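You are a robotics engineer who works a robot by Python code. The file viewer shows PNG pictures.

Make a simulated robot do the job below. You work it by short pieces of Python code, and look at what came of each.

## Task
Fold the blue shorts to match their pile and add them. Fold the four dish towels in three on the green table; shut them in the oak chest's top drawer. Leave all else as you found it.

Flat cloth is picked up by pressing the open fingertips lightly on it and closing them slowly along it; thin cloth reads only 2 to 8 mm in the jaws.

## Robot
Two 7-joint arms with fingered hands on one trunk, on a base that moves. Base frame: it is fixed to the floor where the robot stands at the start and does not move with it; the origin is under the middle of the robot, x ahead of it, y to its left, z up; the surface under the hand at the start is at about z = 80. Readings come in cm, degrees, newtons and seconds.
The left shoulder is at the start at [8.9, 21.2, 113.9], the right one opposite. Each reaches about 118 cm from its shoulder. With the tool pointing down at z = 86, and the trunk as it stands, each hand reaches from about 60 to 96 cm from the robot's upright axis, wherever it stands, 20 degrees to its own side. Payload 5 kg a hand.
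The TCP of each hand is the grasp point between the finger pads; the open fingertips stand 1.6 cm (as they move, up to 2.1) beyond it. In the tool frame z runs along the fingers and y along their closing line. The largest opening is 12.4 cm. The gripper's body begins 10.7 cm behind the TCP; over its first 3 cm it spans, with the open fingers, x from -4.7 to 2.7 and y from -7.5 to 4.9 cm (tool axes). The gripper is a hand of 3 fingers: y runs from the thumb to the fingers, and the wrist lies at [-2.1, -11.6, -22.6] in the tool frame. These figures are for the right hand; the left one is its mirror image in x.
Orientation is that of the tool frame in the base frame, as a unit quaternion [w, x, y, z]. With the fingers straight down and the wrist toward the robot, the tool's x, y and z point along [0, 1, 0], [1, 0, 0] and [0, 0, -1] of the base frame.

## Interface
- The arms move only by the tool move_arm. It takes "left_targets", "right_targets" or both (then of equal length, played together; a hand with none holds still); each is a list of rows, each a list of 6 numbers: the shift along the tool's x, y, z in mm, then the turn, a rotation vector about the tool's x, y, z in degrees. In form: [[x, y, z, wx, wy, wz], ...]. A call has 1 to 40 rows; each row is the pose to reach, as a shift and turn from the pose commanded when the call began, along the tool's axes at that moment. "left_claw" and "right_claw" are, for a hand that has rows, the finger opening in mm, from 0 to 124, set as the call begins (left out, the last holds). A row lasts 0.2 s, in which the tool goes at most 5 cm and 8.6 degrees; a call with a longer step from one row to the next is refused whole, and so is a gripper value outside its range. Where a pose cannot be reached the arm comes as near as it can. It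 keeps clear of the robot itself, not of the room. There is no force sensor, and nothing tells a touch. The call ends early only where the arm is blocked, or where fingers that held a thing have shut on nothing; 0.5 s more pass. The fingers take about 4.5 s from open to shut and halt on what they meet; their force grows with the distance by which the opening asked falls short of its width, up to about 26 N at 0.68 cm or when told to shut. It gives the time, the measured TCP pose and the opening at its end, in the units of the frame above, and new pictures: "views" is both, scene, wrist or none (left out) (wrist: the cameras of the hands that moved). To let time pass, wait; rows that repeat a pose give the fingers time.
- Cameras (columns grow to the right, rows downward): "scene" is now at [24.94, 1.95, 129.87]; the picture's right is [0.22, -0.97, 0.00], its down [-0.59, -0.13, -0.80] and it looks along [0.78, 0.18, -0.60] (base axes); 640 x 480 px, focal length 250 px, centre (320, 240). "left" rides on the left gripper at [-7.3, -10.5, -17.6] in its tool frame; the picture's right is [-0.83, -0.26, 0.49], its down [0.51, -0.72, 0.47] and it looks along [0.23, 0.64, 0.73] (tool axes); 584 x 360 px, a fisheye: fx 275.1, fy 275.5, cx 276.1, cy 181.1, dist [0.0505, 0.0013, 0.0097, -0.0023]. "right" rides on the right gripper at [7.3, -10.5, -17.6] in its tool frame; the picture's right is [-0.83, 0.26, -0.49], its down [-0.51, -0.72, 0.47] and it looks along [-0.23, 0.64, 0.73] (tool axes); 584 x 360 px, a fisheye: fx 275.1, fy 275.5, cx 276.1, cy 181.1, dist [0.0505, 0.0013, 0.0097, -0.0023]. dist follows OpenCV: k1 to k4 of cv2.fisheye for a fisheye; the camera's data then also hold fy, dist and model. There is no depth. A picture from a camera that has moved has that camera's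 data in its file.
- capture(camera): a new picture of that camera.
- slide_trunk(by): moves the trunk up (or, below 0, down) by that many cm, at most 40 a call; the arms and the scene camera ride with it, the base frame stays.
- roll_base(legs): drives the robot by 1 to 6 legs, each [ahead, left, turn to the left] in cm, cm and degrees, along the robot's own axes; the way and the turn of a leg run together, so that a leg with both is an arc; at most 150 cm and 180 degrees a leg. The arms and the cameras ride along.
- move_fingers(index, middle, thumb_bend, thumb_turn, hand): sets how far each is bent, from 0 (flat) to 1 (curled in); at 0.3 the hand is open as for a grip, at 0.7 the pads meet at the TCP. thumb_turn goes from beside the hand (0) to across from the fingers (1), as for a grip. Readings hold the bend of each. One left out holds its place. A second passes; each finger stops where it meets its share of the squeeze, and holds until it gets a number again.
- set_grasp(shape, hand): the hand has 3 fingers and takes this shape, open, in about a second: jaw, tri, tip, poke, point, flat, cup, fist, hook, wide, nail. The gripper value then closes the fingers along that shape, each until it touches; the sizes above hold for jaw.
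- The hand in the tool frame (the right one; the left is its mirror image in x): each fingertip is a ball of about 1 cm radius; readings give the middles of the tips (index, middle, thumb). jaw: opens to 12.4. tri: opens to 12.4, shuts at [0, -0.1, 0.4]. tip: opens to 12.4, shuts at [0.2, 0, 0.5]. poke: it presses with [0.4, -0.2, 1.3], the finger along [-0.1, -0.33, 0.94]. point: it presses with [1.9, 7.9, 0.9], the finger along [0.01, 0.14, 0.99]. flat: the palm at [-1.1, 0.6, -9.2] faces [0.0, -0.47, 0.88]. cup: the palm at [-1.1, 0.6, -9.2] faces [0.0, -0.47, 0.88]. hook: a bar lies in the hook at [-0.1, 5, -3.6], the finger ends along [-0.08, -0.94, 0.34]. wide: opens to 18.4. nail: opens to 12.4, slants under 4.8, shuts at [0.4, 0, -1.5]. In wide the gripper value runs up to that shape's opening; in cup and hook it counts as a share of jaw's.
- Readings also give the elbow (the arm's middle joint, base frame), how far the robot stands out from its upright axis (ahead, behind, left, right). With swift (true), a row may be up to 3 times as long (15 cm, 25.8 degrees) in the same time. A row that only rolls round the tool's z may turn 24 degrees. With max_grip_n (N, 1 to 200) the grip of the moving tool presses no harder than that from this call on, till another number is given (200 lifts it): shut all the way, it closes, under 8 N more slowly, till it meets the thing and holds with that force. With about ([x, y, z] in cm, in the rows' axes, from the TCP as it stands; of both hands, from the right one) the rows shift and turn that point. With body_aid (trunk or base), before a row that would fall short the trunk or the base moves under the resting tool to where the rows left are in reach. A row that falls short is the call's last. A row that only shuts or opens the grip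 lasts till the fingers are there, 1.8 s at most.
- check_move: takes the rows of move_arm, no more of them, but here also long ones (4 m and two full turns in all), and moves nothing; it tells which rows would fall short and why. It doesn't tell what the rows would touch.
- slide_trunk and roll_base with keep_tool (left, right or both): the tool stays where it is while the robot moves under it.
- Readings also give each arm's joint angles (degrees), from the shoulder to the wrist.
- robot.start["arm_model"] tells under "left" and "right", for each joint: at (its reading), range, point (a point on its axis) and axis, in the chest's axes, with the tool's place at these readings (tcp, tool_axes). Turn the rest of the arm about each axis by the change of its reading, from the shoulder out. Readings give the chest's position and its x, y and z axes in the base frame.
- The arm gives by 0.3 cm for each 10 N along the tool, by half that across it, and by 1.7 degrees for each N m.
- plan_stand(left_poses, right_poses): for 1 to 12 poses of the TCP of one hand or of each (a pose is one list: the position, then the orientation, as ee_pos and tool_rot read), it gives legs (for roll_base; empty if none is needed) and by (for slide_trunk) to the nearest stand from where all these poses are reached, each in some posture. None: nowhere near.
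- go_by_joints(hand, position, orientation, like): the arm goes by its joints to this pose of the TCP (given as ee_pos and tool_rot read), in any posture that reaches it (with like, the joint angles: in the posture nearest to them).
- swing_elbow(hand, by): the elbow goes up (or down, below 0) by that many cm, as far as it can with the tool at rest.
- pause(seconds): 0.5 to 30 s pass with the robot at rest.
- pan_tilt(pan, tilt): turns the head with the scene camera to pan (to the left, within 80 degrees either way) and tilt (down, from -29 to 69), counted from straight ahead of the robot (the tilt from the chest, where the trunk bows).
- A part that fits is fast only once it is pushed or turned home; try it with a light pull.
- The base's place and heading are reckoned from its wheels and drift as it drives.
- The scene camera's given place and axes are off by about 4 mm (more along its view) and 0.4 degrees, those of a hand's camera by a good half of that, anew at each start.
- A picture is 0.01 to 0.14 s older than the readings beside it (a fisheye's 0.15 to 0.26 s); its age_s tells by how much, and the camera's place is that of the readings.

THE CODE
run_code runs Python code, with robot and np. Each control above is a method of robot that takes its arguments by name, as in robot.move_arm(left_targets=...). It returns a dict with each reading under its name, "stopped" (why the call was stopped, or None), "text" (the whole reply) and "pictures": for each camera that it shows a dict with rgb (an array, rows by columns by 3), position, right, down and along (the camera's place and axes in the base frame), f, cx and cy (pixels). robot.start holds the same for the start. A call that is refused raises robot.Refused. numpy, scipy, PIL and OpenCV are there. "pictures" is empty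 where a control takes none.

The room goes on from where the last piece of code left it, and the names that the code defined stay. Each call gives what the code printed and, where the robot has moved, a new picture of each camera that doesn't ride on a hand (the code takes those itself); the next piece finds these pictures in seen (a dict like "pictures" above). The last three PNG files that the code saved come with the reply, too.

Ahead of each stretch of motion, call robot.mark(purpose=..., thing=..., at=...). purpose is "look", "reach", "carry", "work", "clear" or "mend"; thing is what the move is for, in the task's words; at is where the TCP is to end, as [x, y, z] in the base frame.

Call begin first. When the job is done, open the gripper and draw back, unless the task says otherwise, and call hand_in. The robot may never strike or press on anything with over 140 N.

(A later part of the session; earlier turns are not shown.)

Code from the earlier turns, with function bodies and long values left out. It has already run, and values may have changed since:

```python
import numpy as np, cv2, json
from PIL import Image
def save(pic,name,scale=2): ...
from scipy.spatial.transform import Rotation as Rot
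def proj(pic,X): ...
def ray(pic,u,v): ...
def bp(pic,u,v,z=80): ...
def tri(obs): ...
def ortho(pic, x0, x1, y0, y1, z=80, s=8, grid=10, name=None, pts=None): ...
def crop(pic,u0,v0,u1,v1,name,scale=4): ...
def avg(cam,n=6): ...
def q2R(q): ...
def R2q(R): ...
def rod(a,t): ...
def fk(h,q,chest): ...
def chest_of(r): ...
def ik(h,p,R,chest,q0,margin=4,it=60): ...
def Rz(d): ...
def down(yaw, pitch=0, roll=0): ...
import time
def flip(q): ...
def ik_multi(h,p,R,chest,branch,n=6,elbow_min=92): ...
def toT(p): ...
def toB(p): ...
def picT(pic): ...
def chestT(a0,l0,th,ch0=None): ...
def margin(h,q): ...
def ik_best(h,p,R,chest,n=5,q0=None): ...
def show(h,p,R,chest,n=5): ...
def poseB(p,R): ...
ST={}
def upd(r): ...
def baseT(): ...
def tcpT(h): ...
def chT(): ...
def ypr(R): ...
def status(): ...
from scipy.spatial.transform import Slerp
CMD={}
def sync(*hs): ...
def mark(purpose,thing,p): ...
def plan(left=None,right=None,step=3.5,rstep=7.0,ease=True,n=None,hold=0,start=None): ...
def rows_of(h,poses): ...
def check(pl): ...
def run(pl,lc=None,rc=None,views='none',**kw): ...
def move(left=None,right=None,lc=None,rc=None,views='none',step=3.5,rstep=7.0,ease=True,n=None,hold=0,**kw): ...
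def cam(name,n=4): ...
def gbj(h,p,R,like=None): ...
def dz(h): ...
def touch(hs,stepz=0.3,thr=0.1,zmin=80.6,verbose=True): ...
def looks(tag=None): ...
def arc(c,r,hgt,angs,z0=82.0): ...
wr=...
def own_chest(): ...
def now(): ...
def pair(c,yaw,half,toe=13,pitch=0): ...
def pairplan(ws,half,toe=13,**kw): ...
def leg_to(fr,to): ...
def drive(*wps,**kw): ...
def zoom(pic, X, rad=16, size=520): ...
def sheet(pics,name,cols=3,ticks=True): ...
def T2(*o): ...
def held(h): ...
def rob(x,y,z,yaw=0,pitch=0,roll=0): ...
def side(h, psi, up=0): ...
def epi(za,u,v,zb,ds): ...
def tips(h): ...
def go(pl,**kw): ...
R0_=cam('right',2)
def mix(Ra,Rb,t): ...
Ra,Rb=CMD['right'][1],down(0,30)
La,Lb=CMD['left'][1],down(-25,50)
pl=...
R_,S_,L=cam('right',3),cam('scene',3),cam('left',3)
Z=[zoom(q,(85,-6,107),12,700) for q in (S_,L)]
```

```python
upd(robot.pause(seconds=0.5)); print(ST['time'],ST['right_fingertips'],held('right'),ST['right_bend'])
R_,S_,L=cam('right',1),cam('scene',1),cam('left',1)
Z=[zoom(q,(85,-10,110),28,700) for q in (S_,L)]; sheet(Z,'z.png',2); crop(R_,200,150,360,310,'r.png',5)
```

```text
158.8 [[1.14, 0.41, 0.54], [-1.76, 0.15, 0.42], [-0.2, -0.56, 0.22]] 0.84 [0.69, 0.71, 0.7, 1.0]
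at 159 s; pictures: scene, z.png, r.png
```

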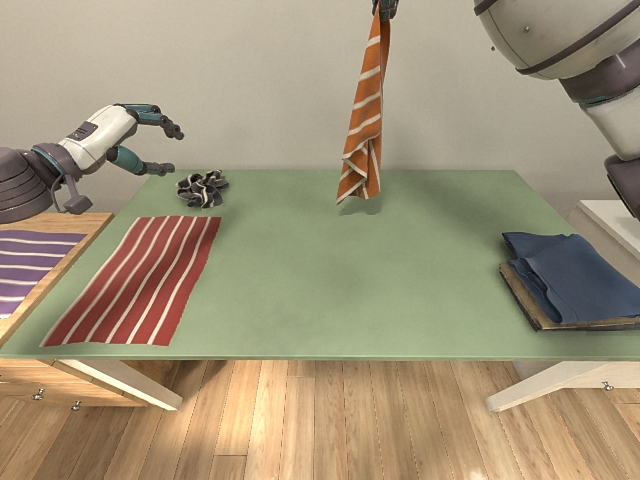

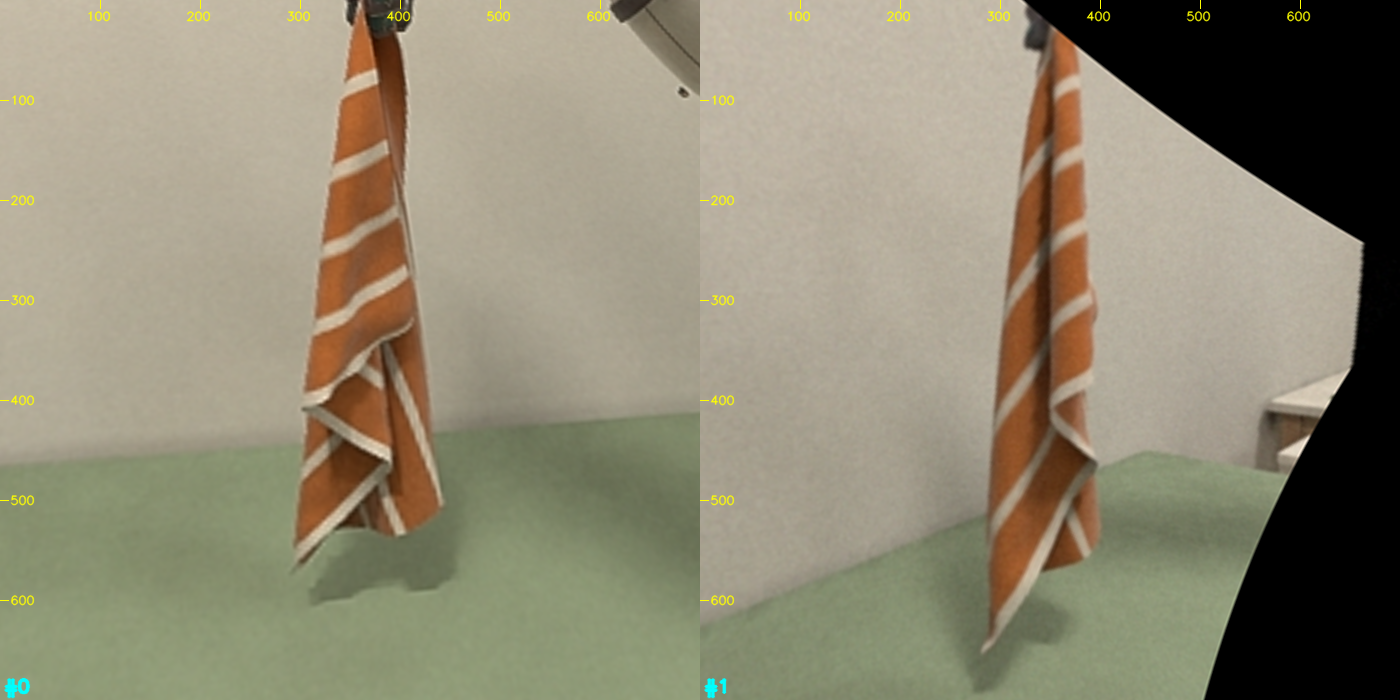

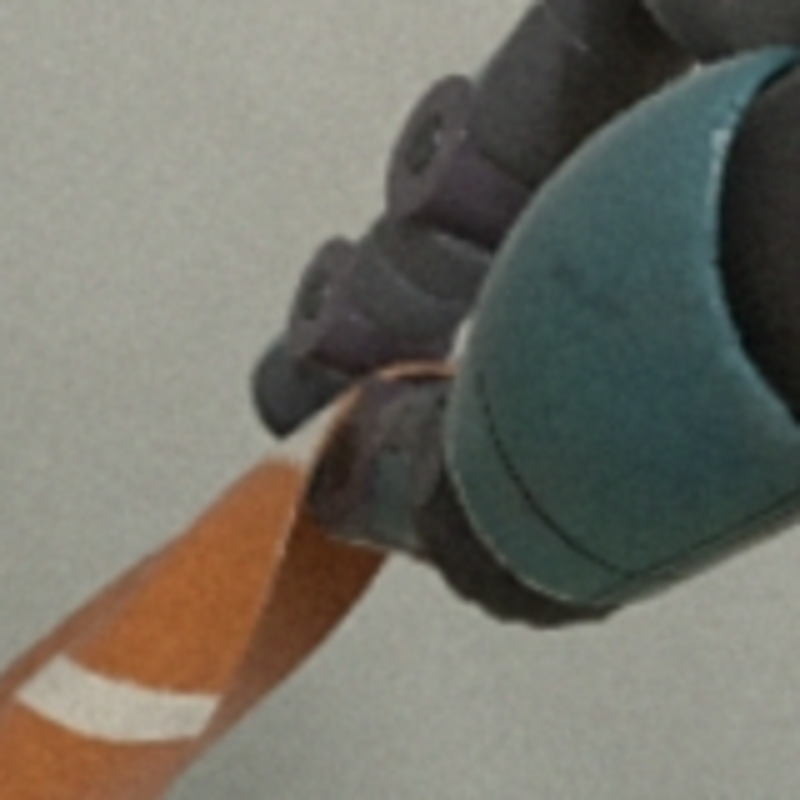

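```python
T2((0,305,407),(1,352,417)); T2((0,390,462),(1,397,462)); T2((0,295,571),(1,283,653)); T2((0,412,318),(1,396,318)); T2((0,407,270),(1,391,296)); T2((0,398,211),(1,388,226))
print('A ray'); epi(Z[0],412,318,Z[1],(78,80,82,84,86,88))
print('white edge mid'); epi(Z[0],360,362,Z[1],(78,80,82,84,86,88))
c=chT()
for p in((80,-14,133),(75,-14,133),(78,-22,133)):
  for yaw in(-60,-80):
    for pt in (0,20,40): print(yaw,pt,show('right',p,down(yaw,pt),c,5))
```

```text
[ 82.1  -6.1 106.1] [[1.5, 7.0], [-3.5, -6.7]]
[ 82.5 -13.  100.7] [[0.2, 1.4], [-0.7, -1.2]]
[88.5 -5.3 85.6] [[0.2, 3.7], [-1.8, -4.0]]
[ 84.  -14.9 112.6] [[0.9, 3.2], [-1.4, -2.7]]
[ 85.  -14.8 115.3] [[4.1, 14.8], [-6.0, -12.9]]
[ 84.4 -13.8 120.6] [[3.3, 9.7], [-3.9, -8.5]]
A ray
    [ 78.  -13.4 115.4] [449. 283.]
    [ 80.  -13.8 114.5] [430. 293.]
    [ 82.  -14.3 113.7] [411. 303.]
    [ 84.  -14.8 112.9] [394. 312.]
    [ 86.  -15.2 112. ] [378. 320.]
    [ 88.  -15.7 111.2] [363. 329.]
white edge mid
    [ 78.   -9.6 112.2] [422. 327.]
    [ 80.  -10.  111.3] [402. 338.]
    [ 82.  -10.3 110.3] [383. 348.]
    [ 84.  -10.6 109.4] [365. 358.]
    [ 86.  -11.  108.4] [348. 367.]
    [ 88.  -11.3 107.5] [332. 376.]
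-60 0 right (80, -14, 133): q [151, 26, -102, 81, 83, -111, 105] m 4 elbow [45, -39, 148]
-60 20 right (80, -14, 133): q [156, 21, -112, 88, 73, -112, 110] m 3 elbow [44, -35, 151]
-60 40 right (80, -14, 133): q [161, 14, -124, 94, 66, -113, 117] m 2 elbow [43, -30, 155]
-80 0 right (80, -14, 133): q [157, 19, -115, 73, 97, -113, 120] m 2 elbow [44, -33, 152]
-80 20 right (80, -14, 133): q [162, 9, -129, 76, 93, -113, 120] m 2 elbow [43, -26, 155]
-80 40 right (80, -14, 133): q [164, -1, -141, 79, 89, -113, 122] m 2 elbow [42, -18, 157]
-60 0 right (75, -14, 133): q [154, 29, -103, 90, 88, -112, 111] m 3 elbow [42, -41, 149]
-60 20 right (75, -14, 133): q [160, 23, -114, 97, 79, -113, 115] m 2 elbow [41, -37, 153]
-60 40 right (75, -14, 133): q [166, 14, -127, 102, 72, -113, 122] m 2 elbow [40, -30, 158]
-80 0 right (75, -14, 133): q [161, 22, -116, 83, 101, -113, 126] m 2 elbow [41, -36, 154]
-80 20 right (75, -14, 133): q [166, 11, -129, 85, 97, -113, 126] m 2 elbow [40, -28, 158]
-80 40 right (75, -14, 133): none
-60 0 right (78, -22, 133): q [151, 35, -101, 88, 81, -112, 102] m 3 elbow [42, -46, 146]
-60 20 right (78, -22, 133): q [156, 31, -111, 96, 70, -112, 108] m 3 elbow [41, -43, 150]
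-60 40 right (78, -22, 133): q [163, 24, -125, 102, 62, -112, 116] m 3 elbow [40, -38, 154]
-80 0 right (78, -22, 133): q [158, 28, -115, 81, 94, -113, 118] m 2 elbow [41, -40, 151]
-80 20 right (78, -22, 133): q [164, 18, -130, 85, 89, -112, 120] m 3 elbow [40, -34, 156]
-80 40 right (78, -22, 133): q [167, 8, -141, 88, 85, -113, 124] m 2 elbow [40, -26, 158]
at 159 s; pictures: none, as the robot has not moved
```

```python
def Ry(d): return Rot.from_euler('y',d,degrees=True).as_matrix()
c0=chT(); c=(c0[0]+[-2.3,0,12.3],Ry(-7.5)@c0[1])
for p in((80,-14,132),(84,-10,132),(78,-6,132)):
  for yaw in(-70,-90):
    for pt in (0,25): print(yaw,pt,show('right',p,down(yaw,pt),c,6))
for p in((78,-10,110),(74,-4,110)):
  for psi in(10,-5,-20):
    for up in(0,-20): print(psi,up,show('left',p,side('left',psi,up),c,8))
```

```text
-70 0 right (80, -14, 132): q [134, 25, -105, 83, 81, -109, 120] m 6 elbow [46, -38, 154]
-70 25 right (80, -14, 132): q [141, 15, -122, 86, 75, -112, 126] m 3 elbow [46, -30, 159]
-90 0 right (80, -14, 132): q [137, 19, -113, 74, 93, -113, 135] m 2 elbow [46, -34, 156]
-90 25 right (80, -14, 132): q [144, 3, -136, 72, 96, -113, 133] m 2 elbow [46, -21, 161]
-70 0 right (84, -10, 132): q [128, 19, -97, 72, 74, -113, 115] m 2 elbow [49, -33, 150]
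-70 25 right (84, -10, 132): q [138, 8, -122, 76, 74, -111, 122] m 4 elbow [48, -25, 157]
-90 0 right (84, -10, 132): q [137, 11, -117, 62, 96, -110, 130] m 5 elbow [48, -27, 156]
-90 25 right (84, -10, 132): q [140, -4, -138, 58, 97, -113, 126] m 2 elbow [47, -15, 158]
-70 0 right (78, -6, 132): q [134, 18, -104, 82, 84, -111, 126] m 4 elbow [48, -33, 155]
-70 25 right (78, -6, 132): q [142, 7, -122, 84, 81, -113, 130] m 2 elbow [46, -24, 160]
-90 0 right (78, -6, 132): q [139, 12, -114, 73, 99, -113, 140] m 2 elbow [47, -28, 158]
-90 25 right (78, -6, 132): q [146, -6, -139, 68, 105, -113, 135] m 2 elbow [45, -14, 162]
10 0 left (78, -10, 110): q [51, -12, -48, 78, -77, -99, 162] m 10 elbow [31, 8, 98]
10 -20 left (78, -10, 110): q [54, -14, -45, 83, -64, -106, 145] m 9 elbow [32, 7, 100]
-5 0 left (78, -10, 110): q [51, -2, -54, 90, -65, -91, 161] m 11 elbow [31, 16, 97]
-5 -20 left (78, -10, 110): q [47, -11, -43, 94, -60, -92, 136] m 12 elbow [28, 10, 96]
-20 0 left (78, -10, 110): q [40, -2, -43, 99, -65, -67, 153] m 19 elbow [24, 17, 93]
-20 -20 left (78, -10, 110): q [47, -2, -44, 103, -46, -83, 131] m 21 elbow [29, 17, 95]
10 0 left (74, -4, 110): q [45, -6, -48, 91, -77, -99, 158] m 14 elbow [27, 14, 95]
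10 -20 left (74, -4, 110): q [44, -13, -39, 96, -71, -101, 137] m 10 elbow [26, 8, 95]
-5 0 left (74, -4, 110): q [40, -1, -45, 101, -72, -83, 154] m 18 elbow [23, 17, 92]
-5 -20 left (74, -4, 110): q [41, -6, -41, 105, -60, -91, 131] m 17 elbow [24, 14, 93]
-20 0 left (74, -4, 110): q [36, 4, -42, 109, -62, -67, 151] m 21 elbow [20, 22, 91]
-20 -20 left (74, -4, 110): q [41, 3, -42, 113, -45, -84, 128] m 26 elbow [25, 21, 93]
at 159 s; pictures: none, as the robot has not moved
```

```python
mark('reach','orange dish towel',(78,-10,121))
upd(robot.slide_trunk(by=12)); sync(); status()
z0=CMD['right'][0][2]
for yaw,pt in((-85,0),(-75,5),(-65,10)):
    pl=plan(right=[((81,-12,z0-4),down(yaw,pt))],left=[((66,14,z0-20),mix(CMD['left'][1],side('left',-15,-10),0.6)),((65,4,z0-24),side('left',-15,-10))],step=3,rstep=5)
    t=check(pl); print(yaw,t[:300])
    if t.startswith('every'): break
```

```text
t 161.0 base [-0.4, 0.2, -0.1] chest [-0.6, -0.1, 137.2] bow 9.9 travel [-55.2, 1.2] stopped None
   left [72.17, 32.05, 124.77] [-24.8, 50.0, -0.1] w 4.9 q [52, 76, -44, 116, 24, -12, 56] elbow [12, 67, 128]
  right [86.29, -12.01, 146.58] [-0.2, 30.1, 0.3] w 0.0 q [84, 21, -33, 94, 21, -88, 32] elbow [46, -37, 127]
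-85 every row is in reach
left fingertips at the last pose, as now bent (base frame): [[62.0, 24.4, 123.6], [61.6, 24.4, 121.1], [61.8, 17.3, 122.7]]
right fingertips at the last pose, as now bent (base frame): [[82.2, 9.6, 142.5], [79.4, 8.9, 142.6], [80.7, 10.0, 142.8]]
at 161 s; pictures: scene
```

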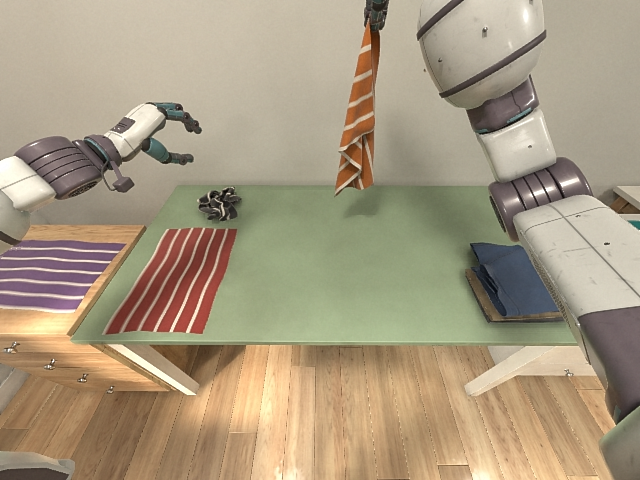

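```python
go(pl,lc=56); status(); print(held('right'))
time.sleep(2.5)
R_,S_,L=cam('right',1),cam('scene',1),cam('left',1)
Z=[zoom(q,(80,-11,120),20,700) for q in (S_,L)]; sheet(Z,'z.png',2); wr(L,R_)
```

```text
dev left [-0.23  0.    0.18]
  dev right [-0.34 -0.01  0.37]
t 168.8 base [-0.4, 0.2, -0.1] chest [-0.9, -0.1, 137.2] bow 9.6 travel [-55.2, 1.2] stopped None
   left [64.77, 4.0, 122.76] [74.9, 0.3, -80.0] w 5.4 q [34, 9, -41, 128, -47, -91, 127] elbow [23, 26, 94]
  right [80.66, -12.01, 142.95] [-85.0, 0.1, -0.0] w 0.0 q [130, 12, -111, 57, 90, -115, 118] elbow [43, -28, 160]
0.77
at 170 s; pictures: scene, z.png, w.png
```

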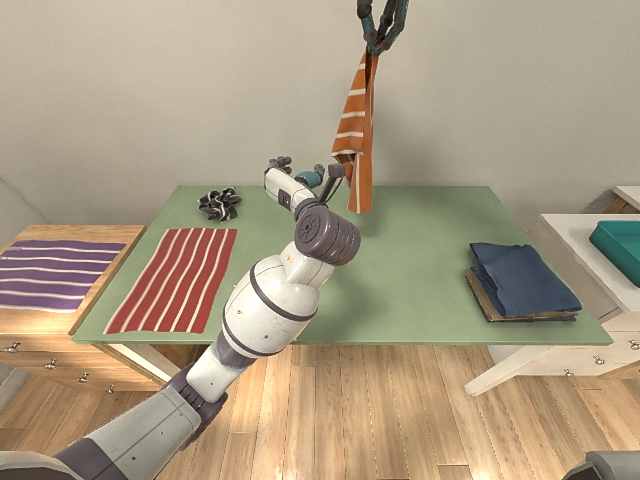

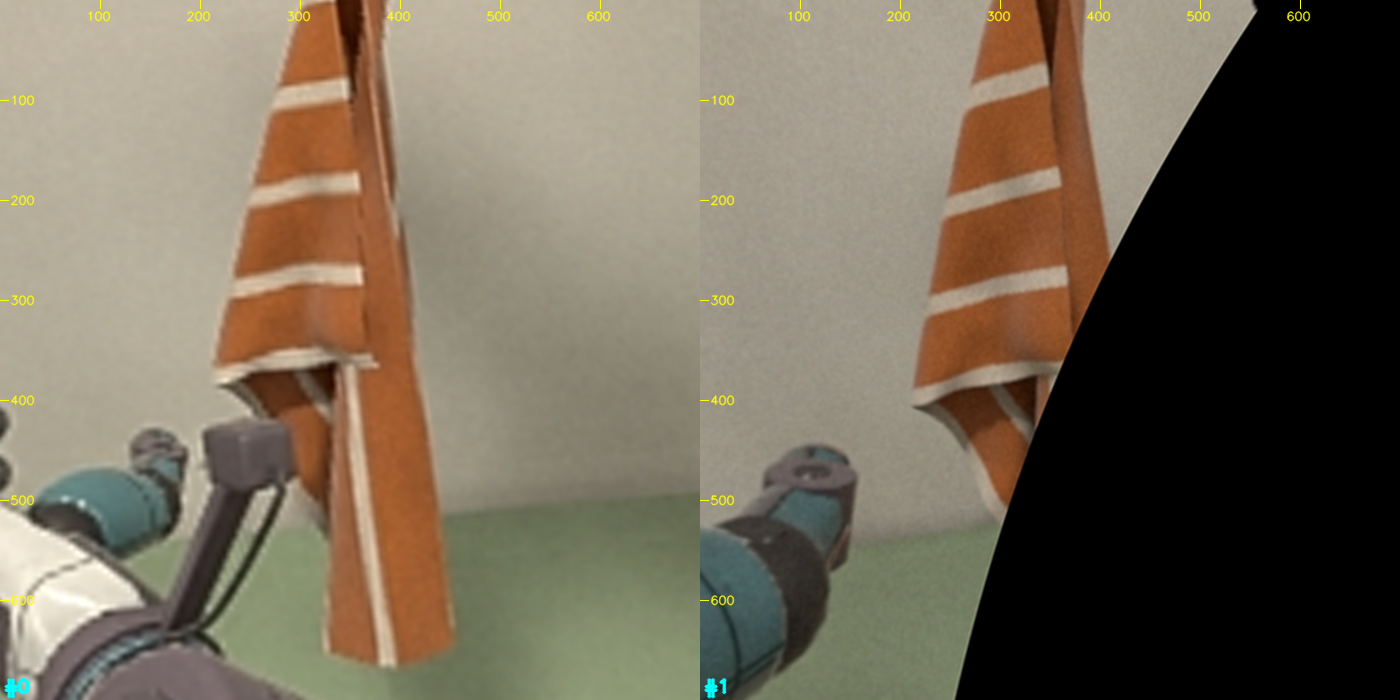

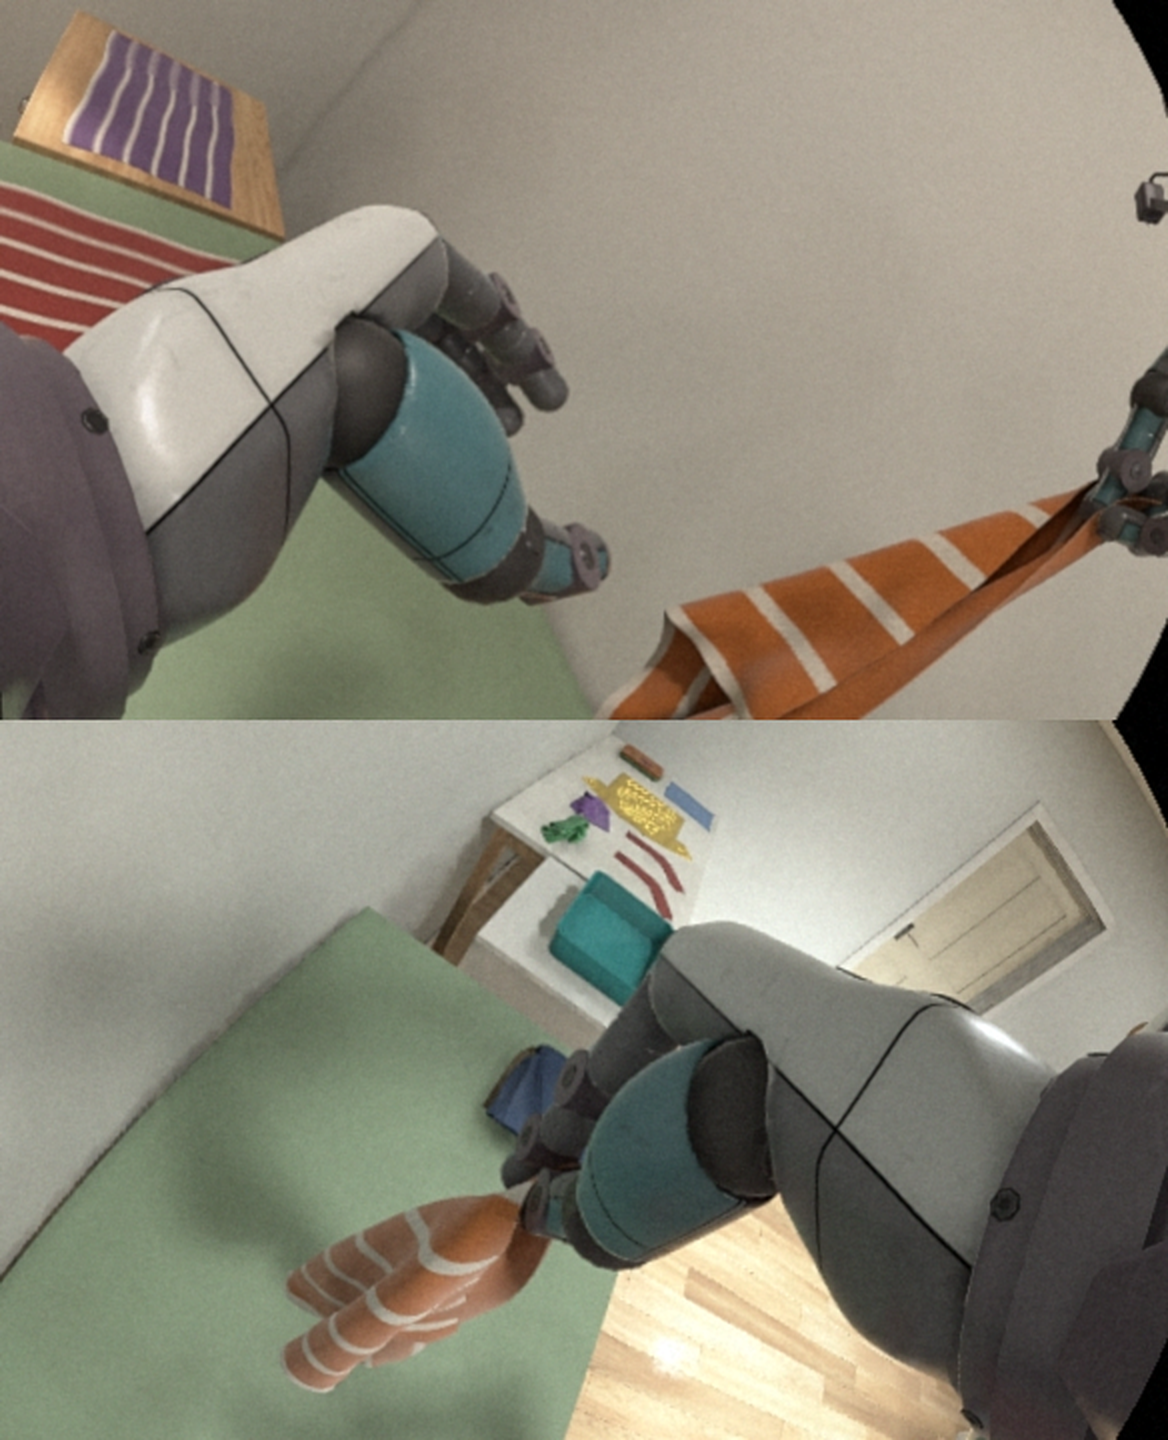

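```python
R_,S_,L=cam('right',3),cam('scene',3),cam('left',3)
Z=[zoom(q,(79,-9,119),10,560) for q in (S_,L,R_)]; sheet(Z,'z.png',3)
print([np.round(z['position'],1) for z in Z])
```

```text
[array([ 1.220e+01, -1.000e-01,  1.537e+02]), array([ 46.5,  -2. , 132.9]), array([ 87.1,  -1. , 160.5])]
at 170 s; pictures: z.png
```

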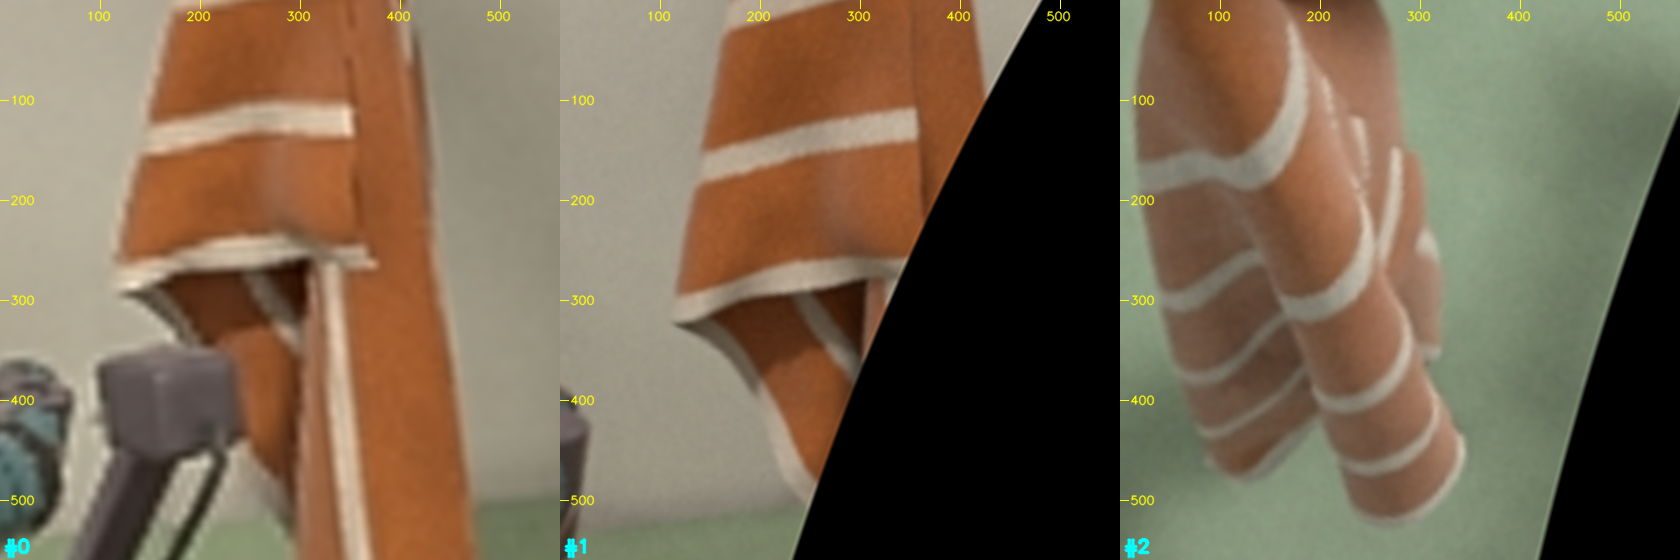

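```python
T2((0,112,292),(1,113,322),(2,268,524)); T2((0,352,122),(1,357,124),(2,275,152)); T2((0,377,266),(2,303,235))
print('A ray'); epi(Z[0],377,266,Z[2],(72,74,76,78,80,82))
print('stripe end ray'); epi(Z[0],352,122,Z[2],(72,74,76,78,80,82))
print('mid white edge'); epi(Z[0],260,256,Z[2],(72,74,76,78,80,82))
print('panel right edge'); epi(Z[0],436,266,Z[2],(72,74,76,78,80,82))
Zb=[zoom(q,(79,-10,116),14,800) for q in (R_,S_)]
ims=[ortho(R_,68,92,-22,2,z=z,s=30,grid=2) for z in (119,)]
Image.fromarray(ims[0]).save('o0.png'); sheet(Zb,'z.png',2)
```

```text
[ 85.2  -3.3 115.4] [[1.4, 7.2], [1.8, -6.9], [2.3, 3.0]]
[ 77.4 -11.1 125.3] [[-4.4, 11.2], [-3.2, -9.3], [-6.2, -5.5]]
[ 77.3 -10.8 120. ] [[-38.9, 8.9], [-25.1, -30.0]]
A ray
    [ 72.  -11.2 122.9] [379.  65.]
    [ 74.  -11.6 121.9] [329. 108.]
    [ 76.  -12.  120.9] [281. 150.]
    [ 78.  -12.3 119.8] [234. 191.]
    [ 80.  -12.7 118.8] [188. 231.]
    [ 82.  -13.1 117.8] [144. 269.]
stripe end ray
    [ 72.  -10.3 128. ] [414.  10.]
    [ 74.  -10.7 127.1] [358.  59.]
    [ 76.  -11.  126.3] [303. 106.]
    [ 78.  -11.3 125.4] [249. 152.]
    [ 80.  -11.7 124.5] [197. 197.]
    [ 82.  -12.  123.7] [147. 241.]
mid white edge
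    [ 72.   -7.4 123.5] [464. 131.]
    [ 74.   -7.7 122.5] [414. 177.]
    [ 76.   -7.9 121.5] [365. 222.]
    [ 78.   -8.2 120.5] [318. 265.]
    [ 80.   -8.4 119.5] [272. 307.]
    [ 82.   -8.7 118.5] [227. 348.]
panel right edge
    [ 72.  -13.1 122.8] [338.  30.]
    [ 74.  -13.6 121.8] [288.  72.]
    [ 76.  -14.  120.7] [240. 114.]
    [ 78.  -14.4 119.7] [193. 153.]
    [ 80.  -14.9 118.7] [147. 192.]
    [ 82.  -15.3 117.6] [103. 229.]
at 170 s; pictures: o0.png, z.png
```

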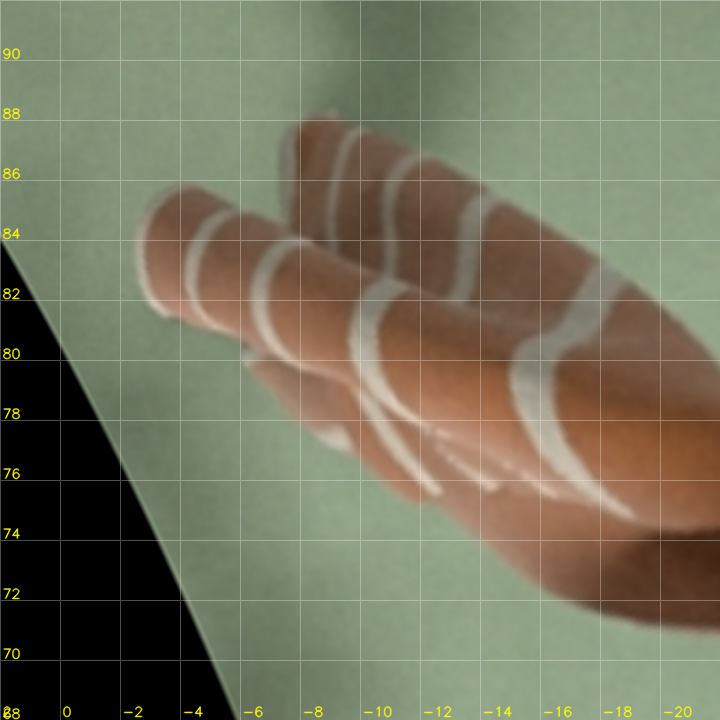

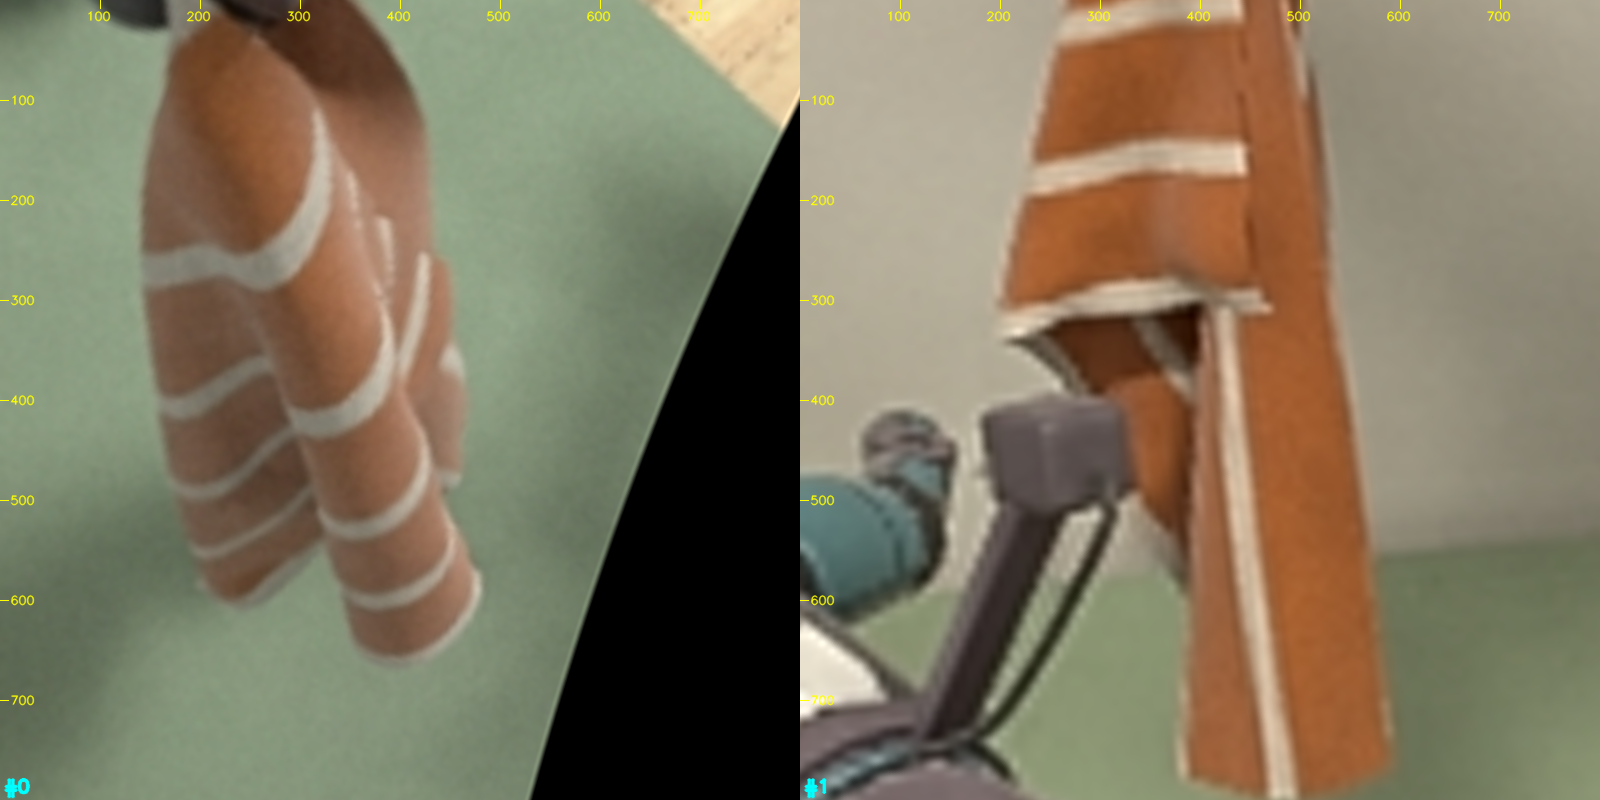

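```python
Rl=side('left',8,-5)
ok=go(plan(left=[((68,-5,122.7),mix(CMD['left'][1],Rl,0.6)),((73,-10.2,122.7),Rl)],step=2.5,rstep=5),lc=40); status()
print(np.round(tips('left'),1))
R_,S_,L=cam('right',2),cam('scene',2),cam('left',2)
Z=[zoom(q,(77,-10.5,122),8,560) for q in (S_,L,R_)]; sheet(Z,'z.png',3)
for z in Z: print(np.round(proj(z,tips('left'))).tolist())
```

```text
dev left [-0.25 -0.07  0.17]
t 171.8 base [-0.4, 0.2, -0.1] chest [-0.9, -0.2, 137.2] bow 9.6 travel [-55.2, 1.2] stopped None
   left [72.75, -10.27, 122.87] [97.8, -0.1, -85.2] w 3.9 q [55, -6, -58, 90, -59, -114, 150] elbow [36, 13, 105]
  right [80.7, -12.05, 142.95] [-84.9, 0.2, -0.0] w 0.0 q [130, 12, -111, 57, 90, -115, 118] elbow [43, -28, 160]
[[ 73.   -7.3 123.7]
 [ 72.7  -7.4 121.3]
 [ 73.6 -13.3 122.9]]
[[186.0, 297.0], [191.0, 380.0], [399.0, 297.0]]
[[94.0, 246.0], [96.0, 333.0], [303.0, 316.0]]
[[464.0, 234.0], [458.0, 257.0], [290.0, 129.0]]
at 172 s; pictures: scene, z.png
```

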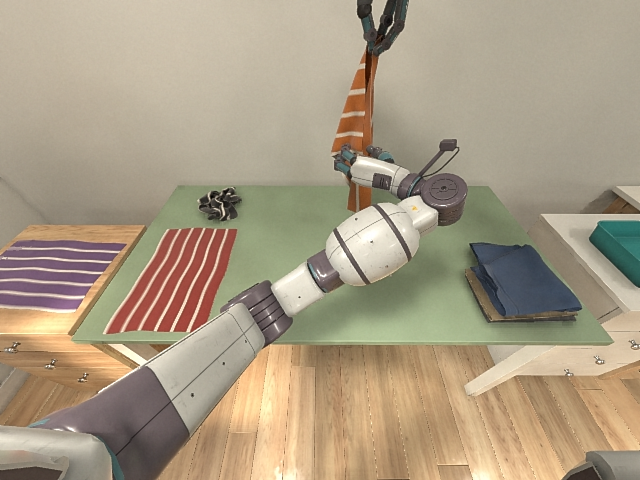

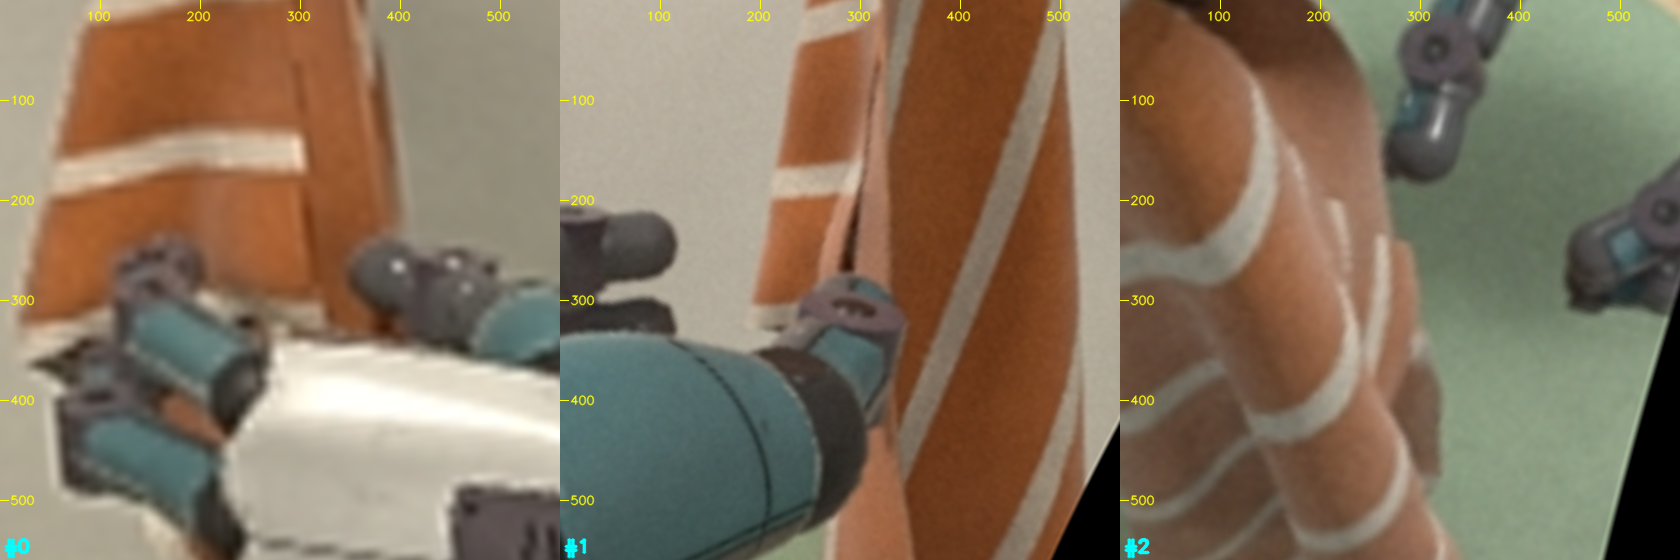

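```python
ok=go(plan(left=[((78.2,-9.8,122.6),Rl)],step=1.0)); status()
R_,S_,L=cam('right',2),cam('scene',2),cam('left',2)
Z=[zoom(q,(78,-10.5,122),8,560) for q in (S_,L,R_)]; sheet(Z,'z.png',3)
```

```text
dev left [-0.22  0.03  0.13]
t 173.9 base [-0.4, 0.2, -0.1] chest [-0.9, -0.1, 137.2] bow 9.6 travel [-55.2, 1.2] stopped None
   left [77.98, -9.77, 122.73] [97.7, 0.0, -85.1] w 3.9 q [63, -4, -63, 83, -47, -115, 158] elbow [40, 15, 110]
  right [80.7, -12.05, 142.93] [-84.9, 0.2, -0.0] w 0.0 q [130, 12, -111, 57, 90, -115, 118] elbow [43, -28, 160]
at 174 s; pictures: scene, z.png
```

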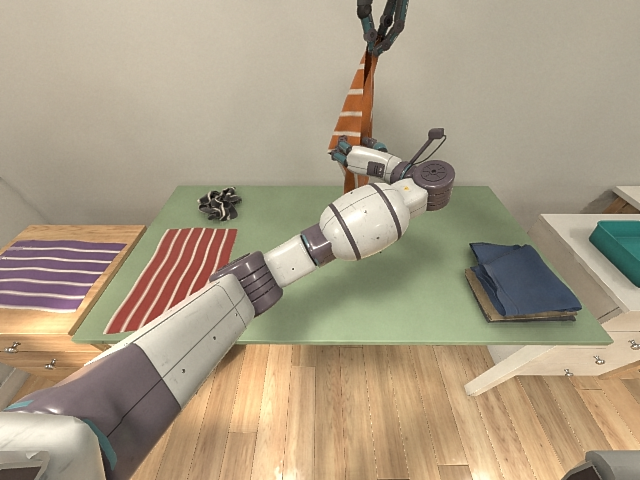

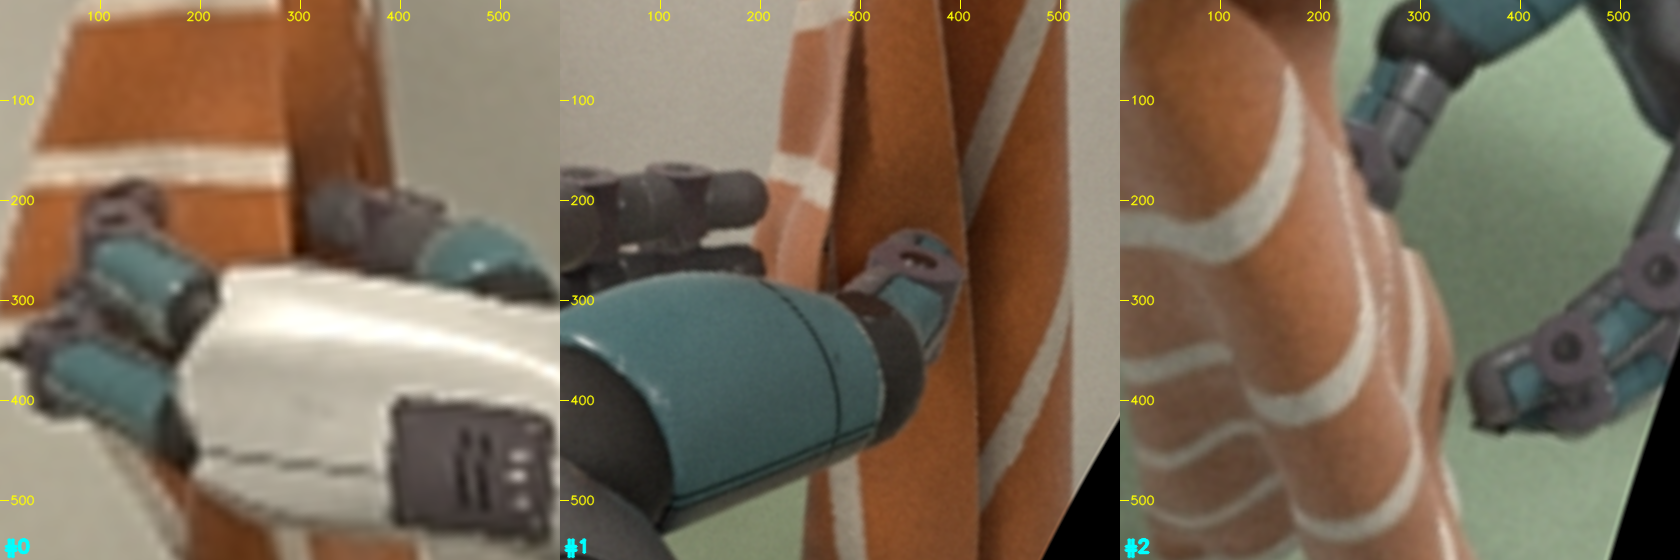

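```python
mark('work','orange dish towel',(80,-9.2,122.4))
ok=go(plan(left=[((80.2,-9.0,122.4),Rl)],step=1.0))
L0=cam('left',1)
go(plan(left=[CMD['left'][0]],n=1),lc=0); status(); print(ST['left_fingertips'],held('left'))
R_,S_,L=cam('right',2),cam('scene',2),cam('left',2)
Z=[zoom(q,(79,-9.5,122),8,560) for q in (S_,L,R_,L0)]; sheet(Z,'z.png',2)
```

```text
dev left [-0.25 -0.11  0.14]
  dev left [-0.25 -0.1   0.18]
t 177.8 base [-0.4, 0.2, -0.1] chest [-0.9, -0.1, 137.2] bow 9.6 travel [-55.2, 1.2] stopped None
   left [79.95, -9.1, 122.58] [97.7, 0.0, -85.1] w 0.0 q [66, -3, -65, 81, -42, -115, 161] elbow [42, 16, 112]
  right [80.68, -12.07, 142.92] [-84.9, 0.2, -0.0] w 0.0 q [130, 12, -111, 57, 90, -115, 118] elbow [43, -28, 160]
[[-0.79, 0.52, 0.55], [1.54, 0.37, 0.38], [0.12, -1.11, 0.45]] 1.56
at 178 s; pictures: scene, z.png
```

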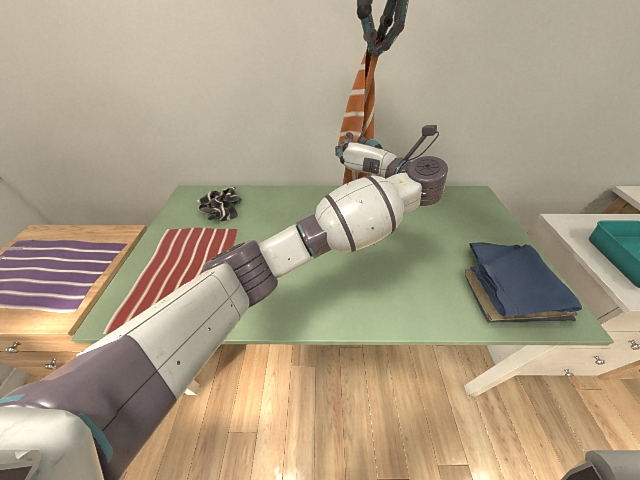

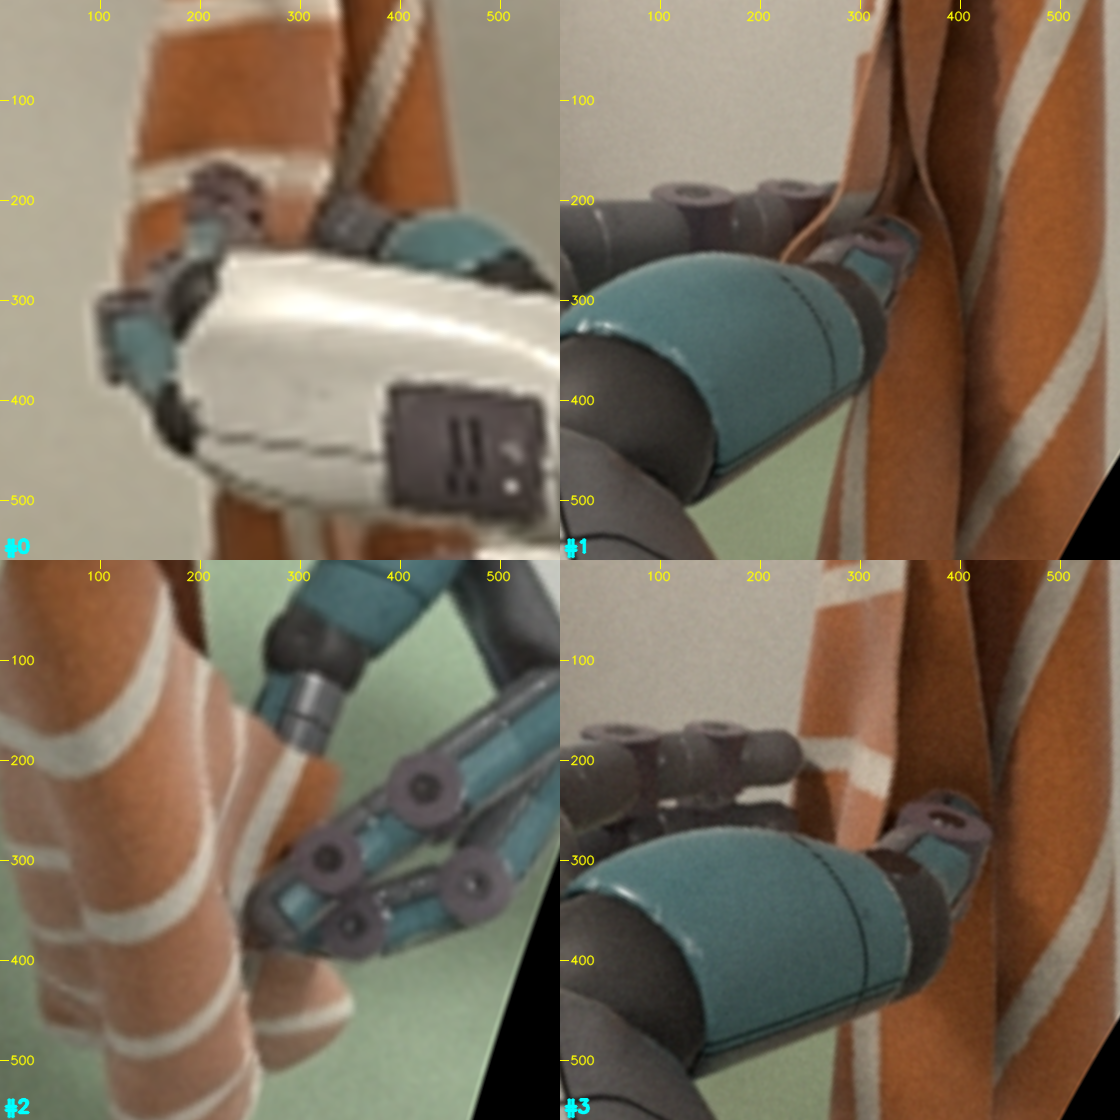

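```python
La,Lb=CMD['left'][1],down(-8,45); Ra,Rb=CMD['right'][1],down(8,45)
mark('work','orange dish towel',(88,10.6,128))
pl=plan(left=[((78.5,-2,124),mix(La,Lb,0.3)),((80,5,126),mix(La,Lb,0.65)),((84,9.5,127.5),mix(La,Lb,0.9)),((88,10.6,128),Lb)],
        right=[((81,-12,141.5),mix(Ra,Rb,0.25)),((82,-11.5,137),mix(Ra,Rb,0.6)),((85,-11,131),mix(Ra,Rb,0.9)),((88,-10.6,128),Rb)],step=2.5,rstep=5)
print(len(pl['left']),max(np.linalg.norm(a[0]-b[0]) for a,b in zip(pl['left'],pl['right'])))
ok=go(pl); status(); print(held('left'),held('right'))
time.sleep(1.5)
R_,S_,L=cam('right',1),cam('scene',1),cam('left',1)
wr(L,R_); sheet([zoom(S_,(88,0,108),32,900)],'z.png',1)
```

```text
24 21.2
  dev left [-0.25 -0.03  0.24]
  dev right [-0.31 -0.16  0.45]
t 184.0 base [-0.4, 0.2, -0.1] chest [-1.0, -0.2, 137.3] bow 9.4 travel [-55.2, 1.2] stopped None
   left [87.75, 10.57, 128.24] [-8.1, 45.0, 0.0] w 0.0 q [85, 42, -72, 102, 10, -52, 70] elbow [38, 51, 129]
  right [87.69, -10.76, 128.45] [8.2, 45.0, -0.3] w 0.0 q [122, 39, -122, 102, 7, -48, 109] elbow [38, -49, 150]
1.45 0.87
at 186 s; pictures: scene, w.png, z.png
```

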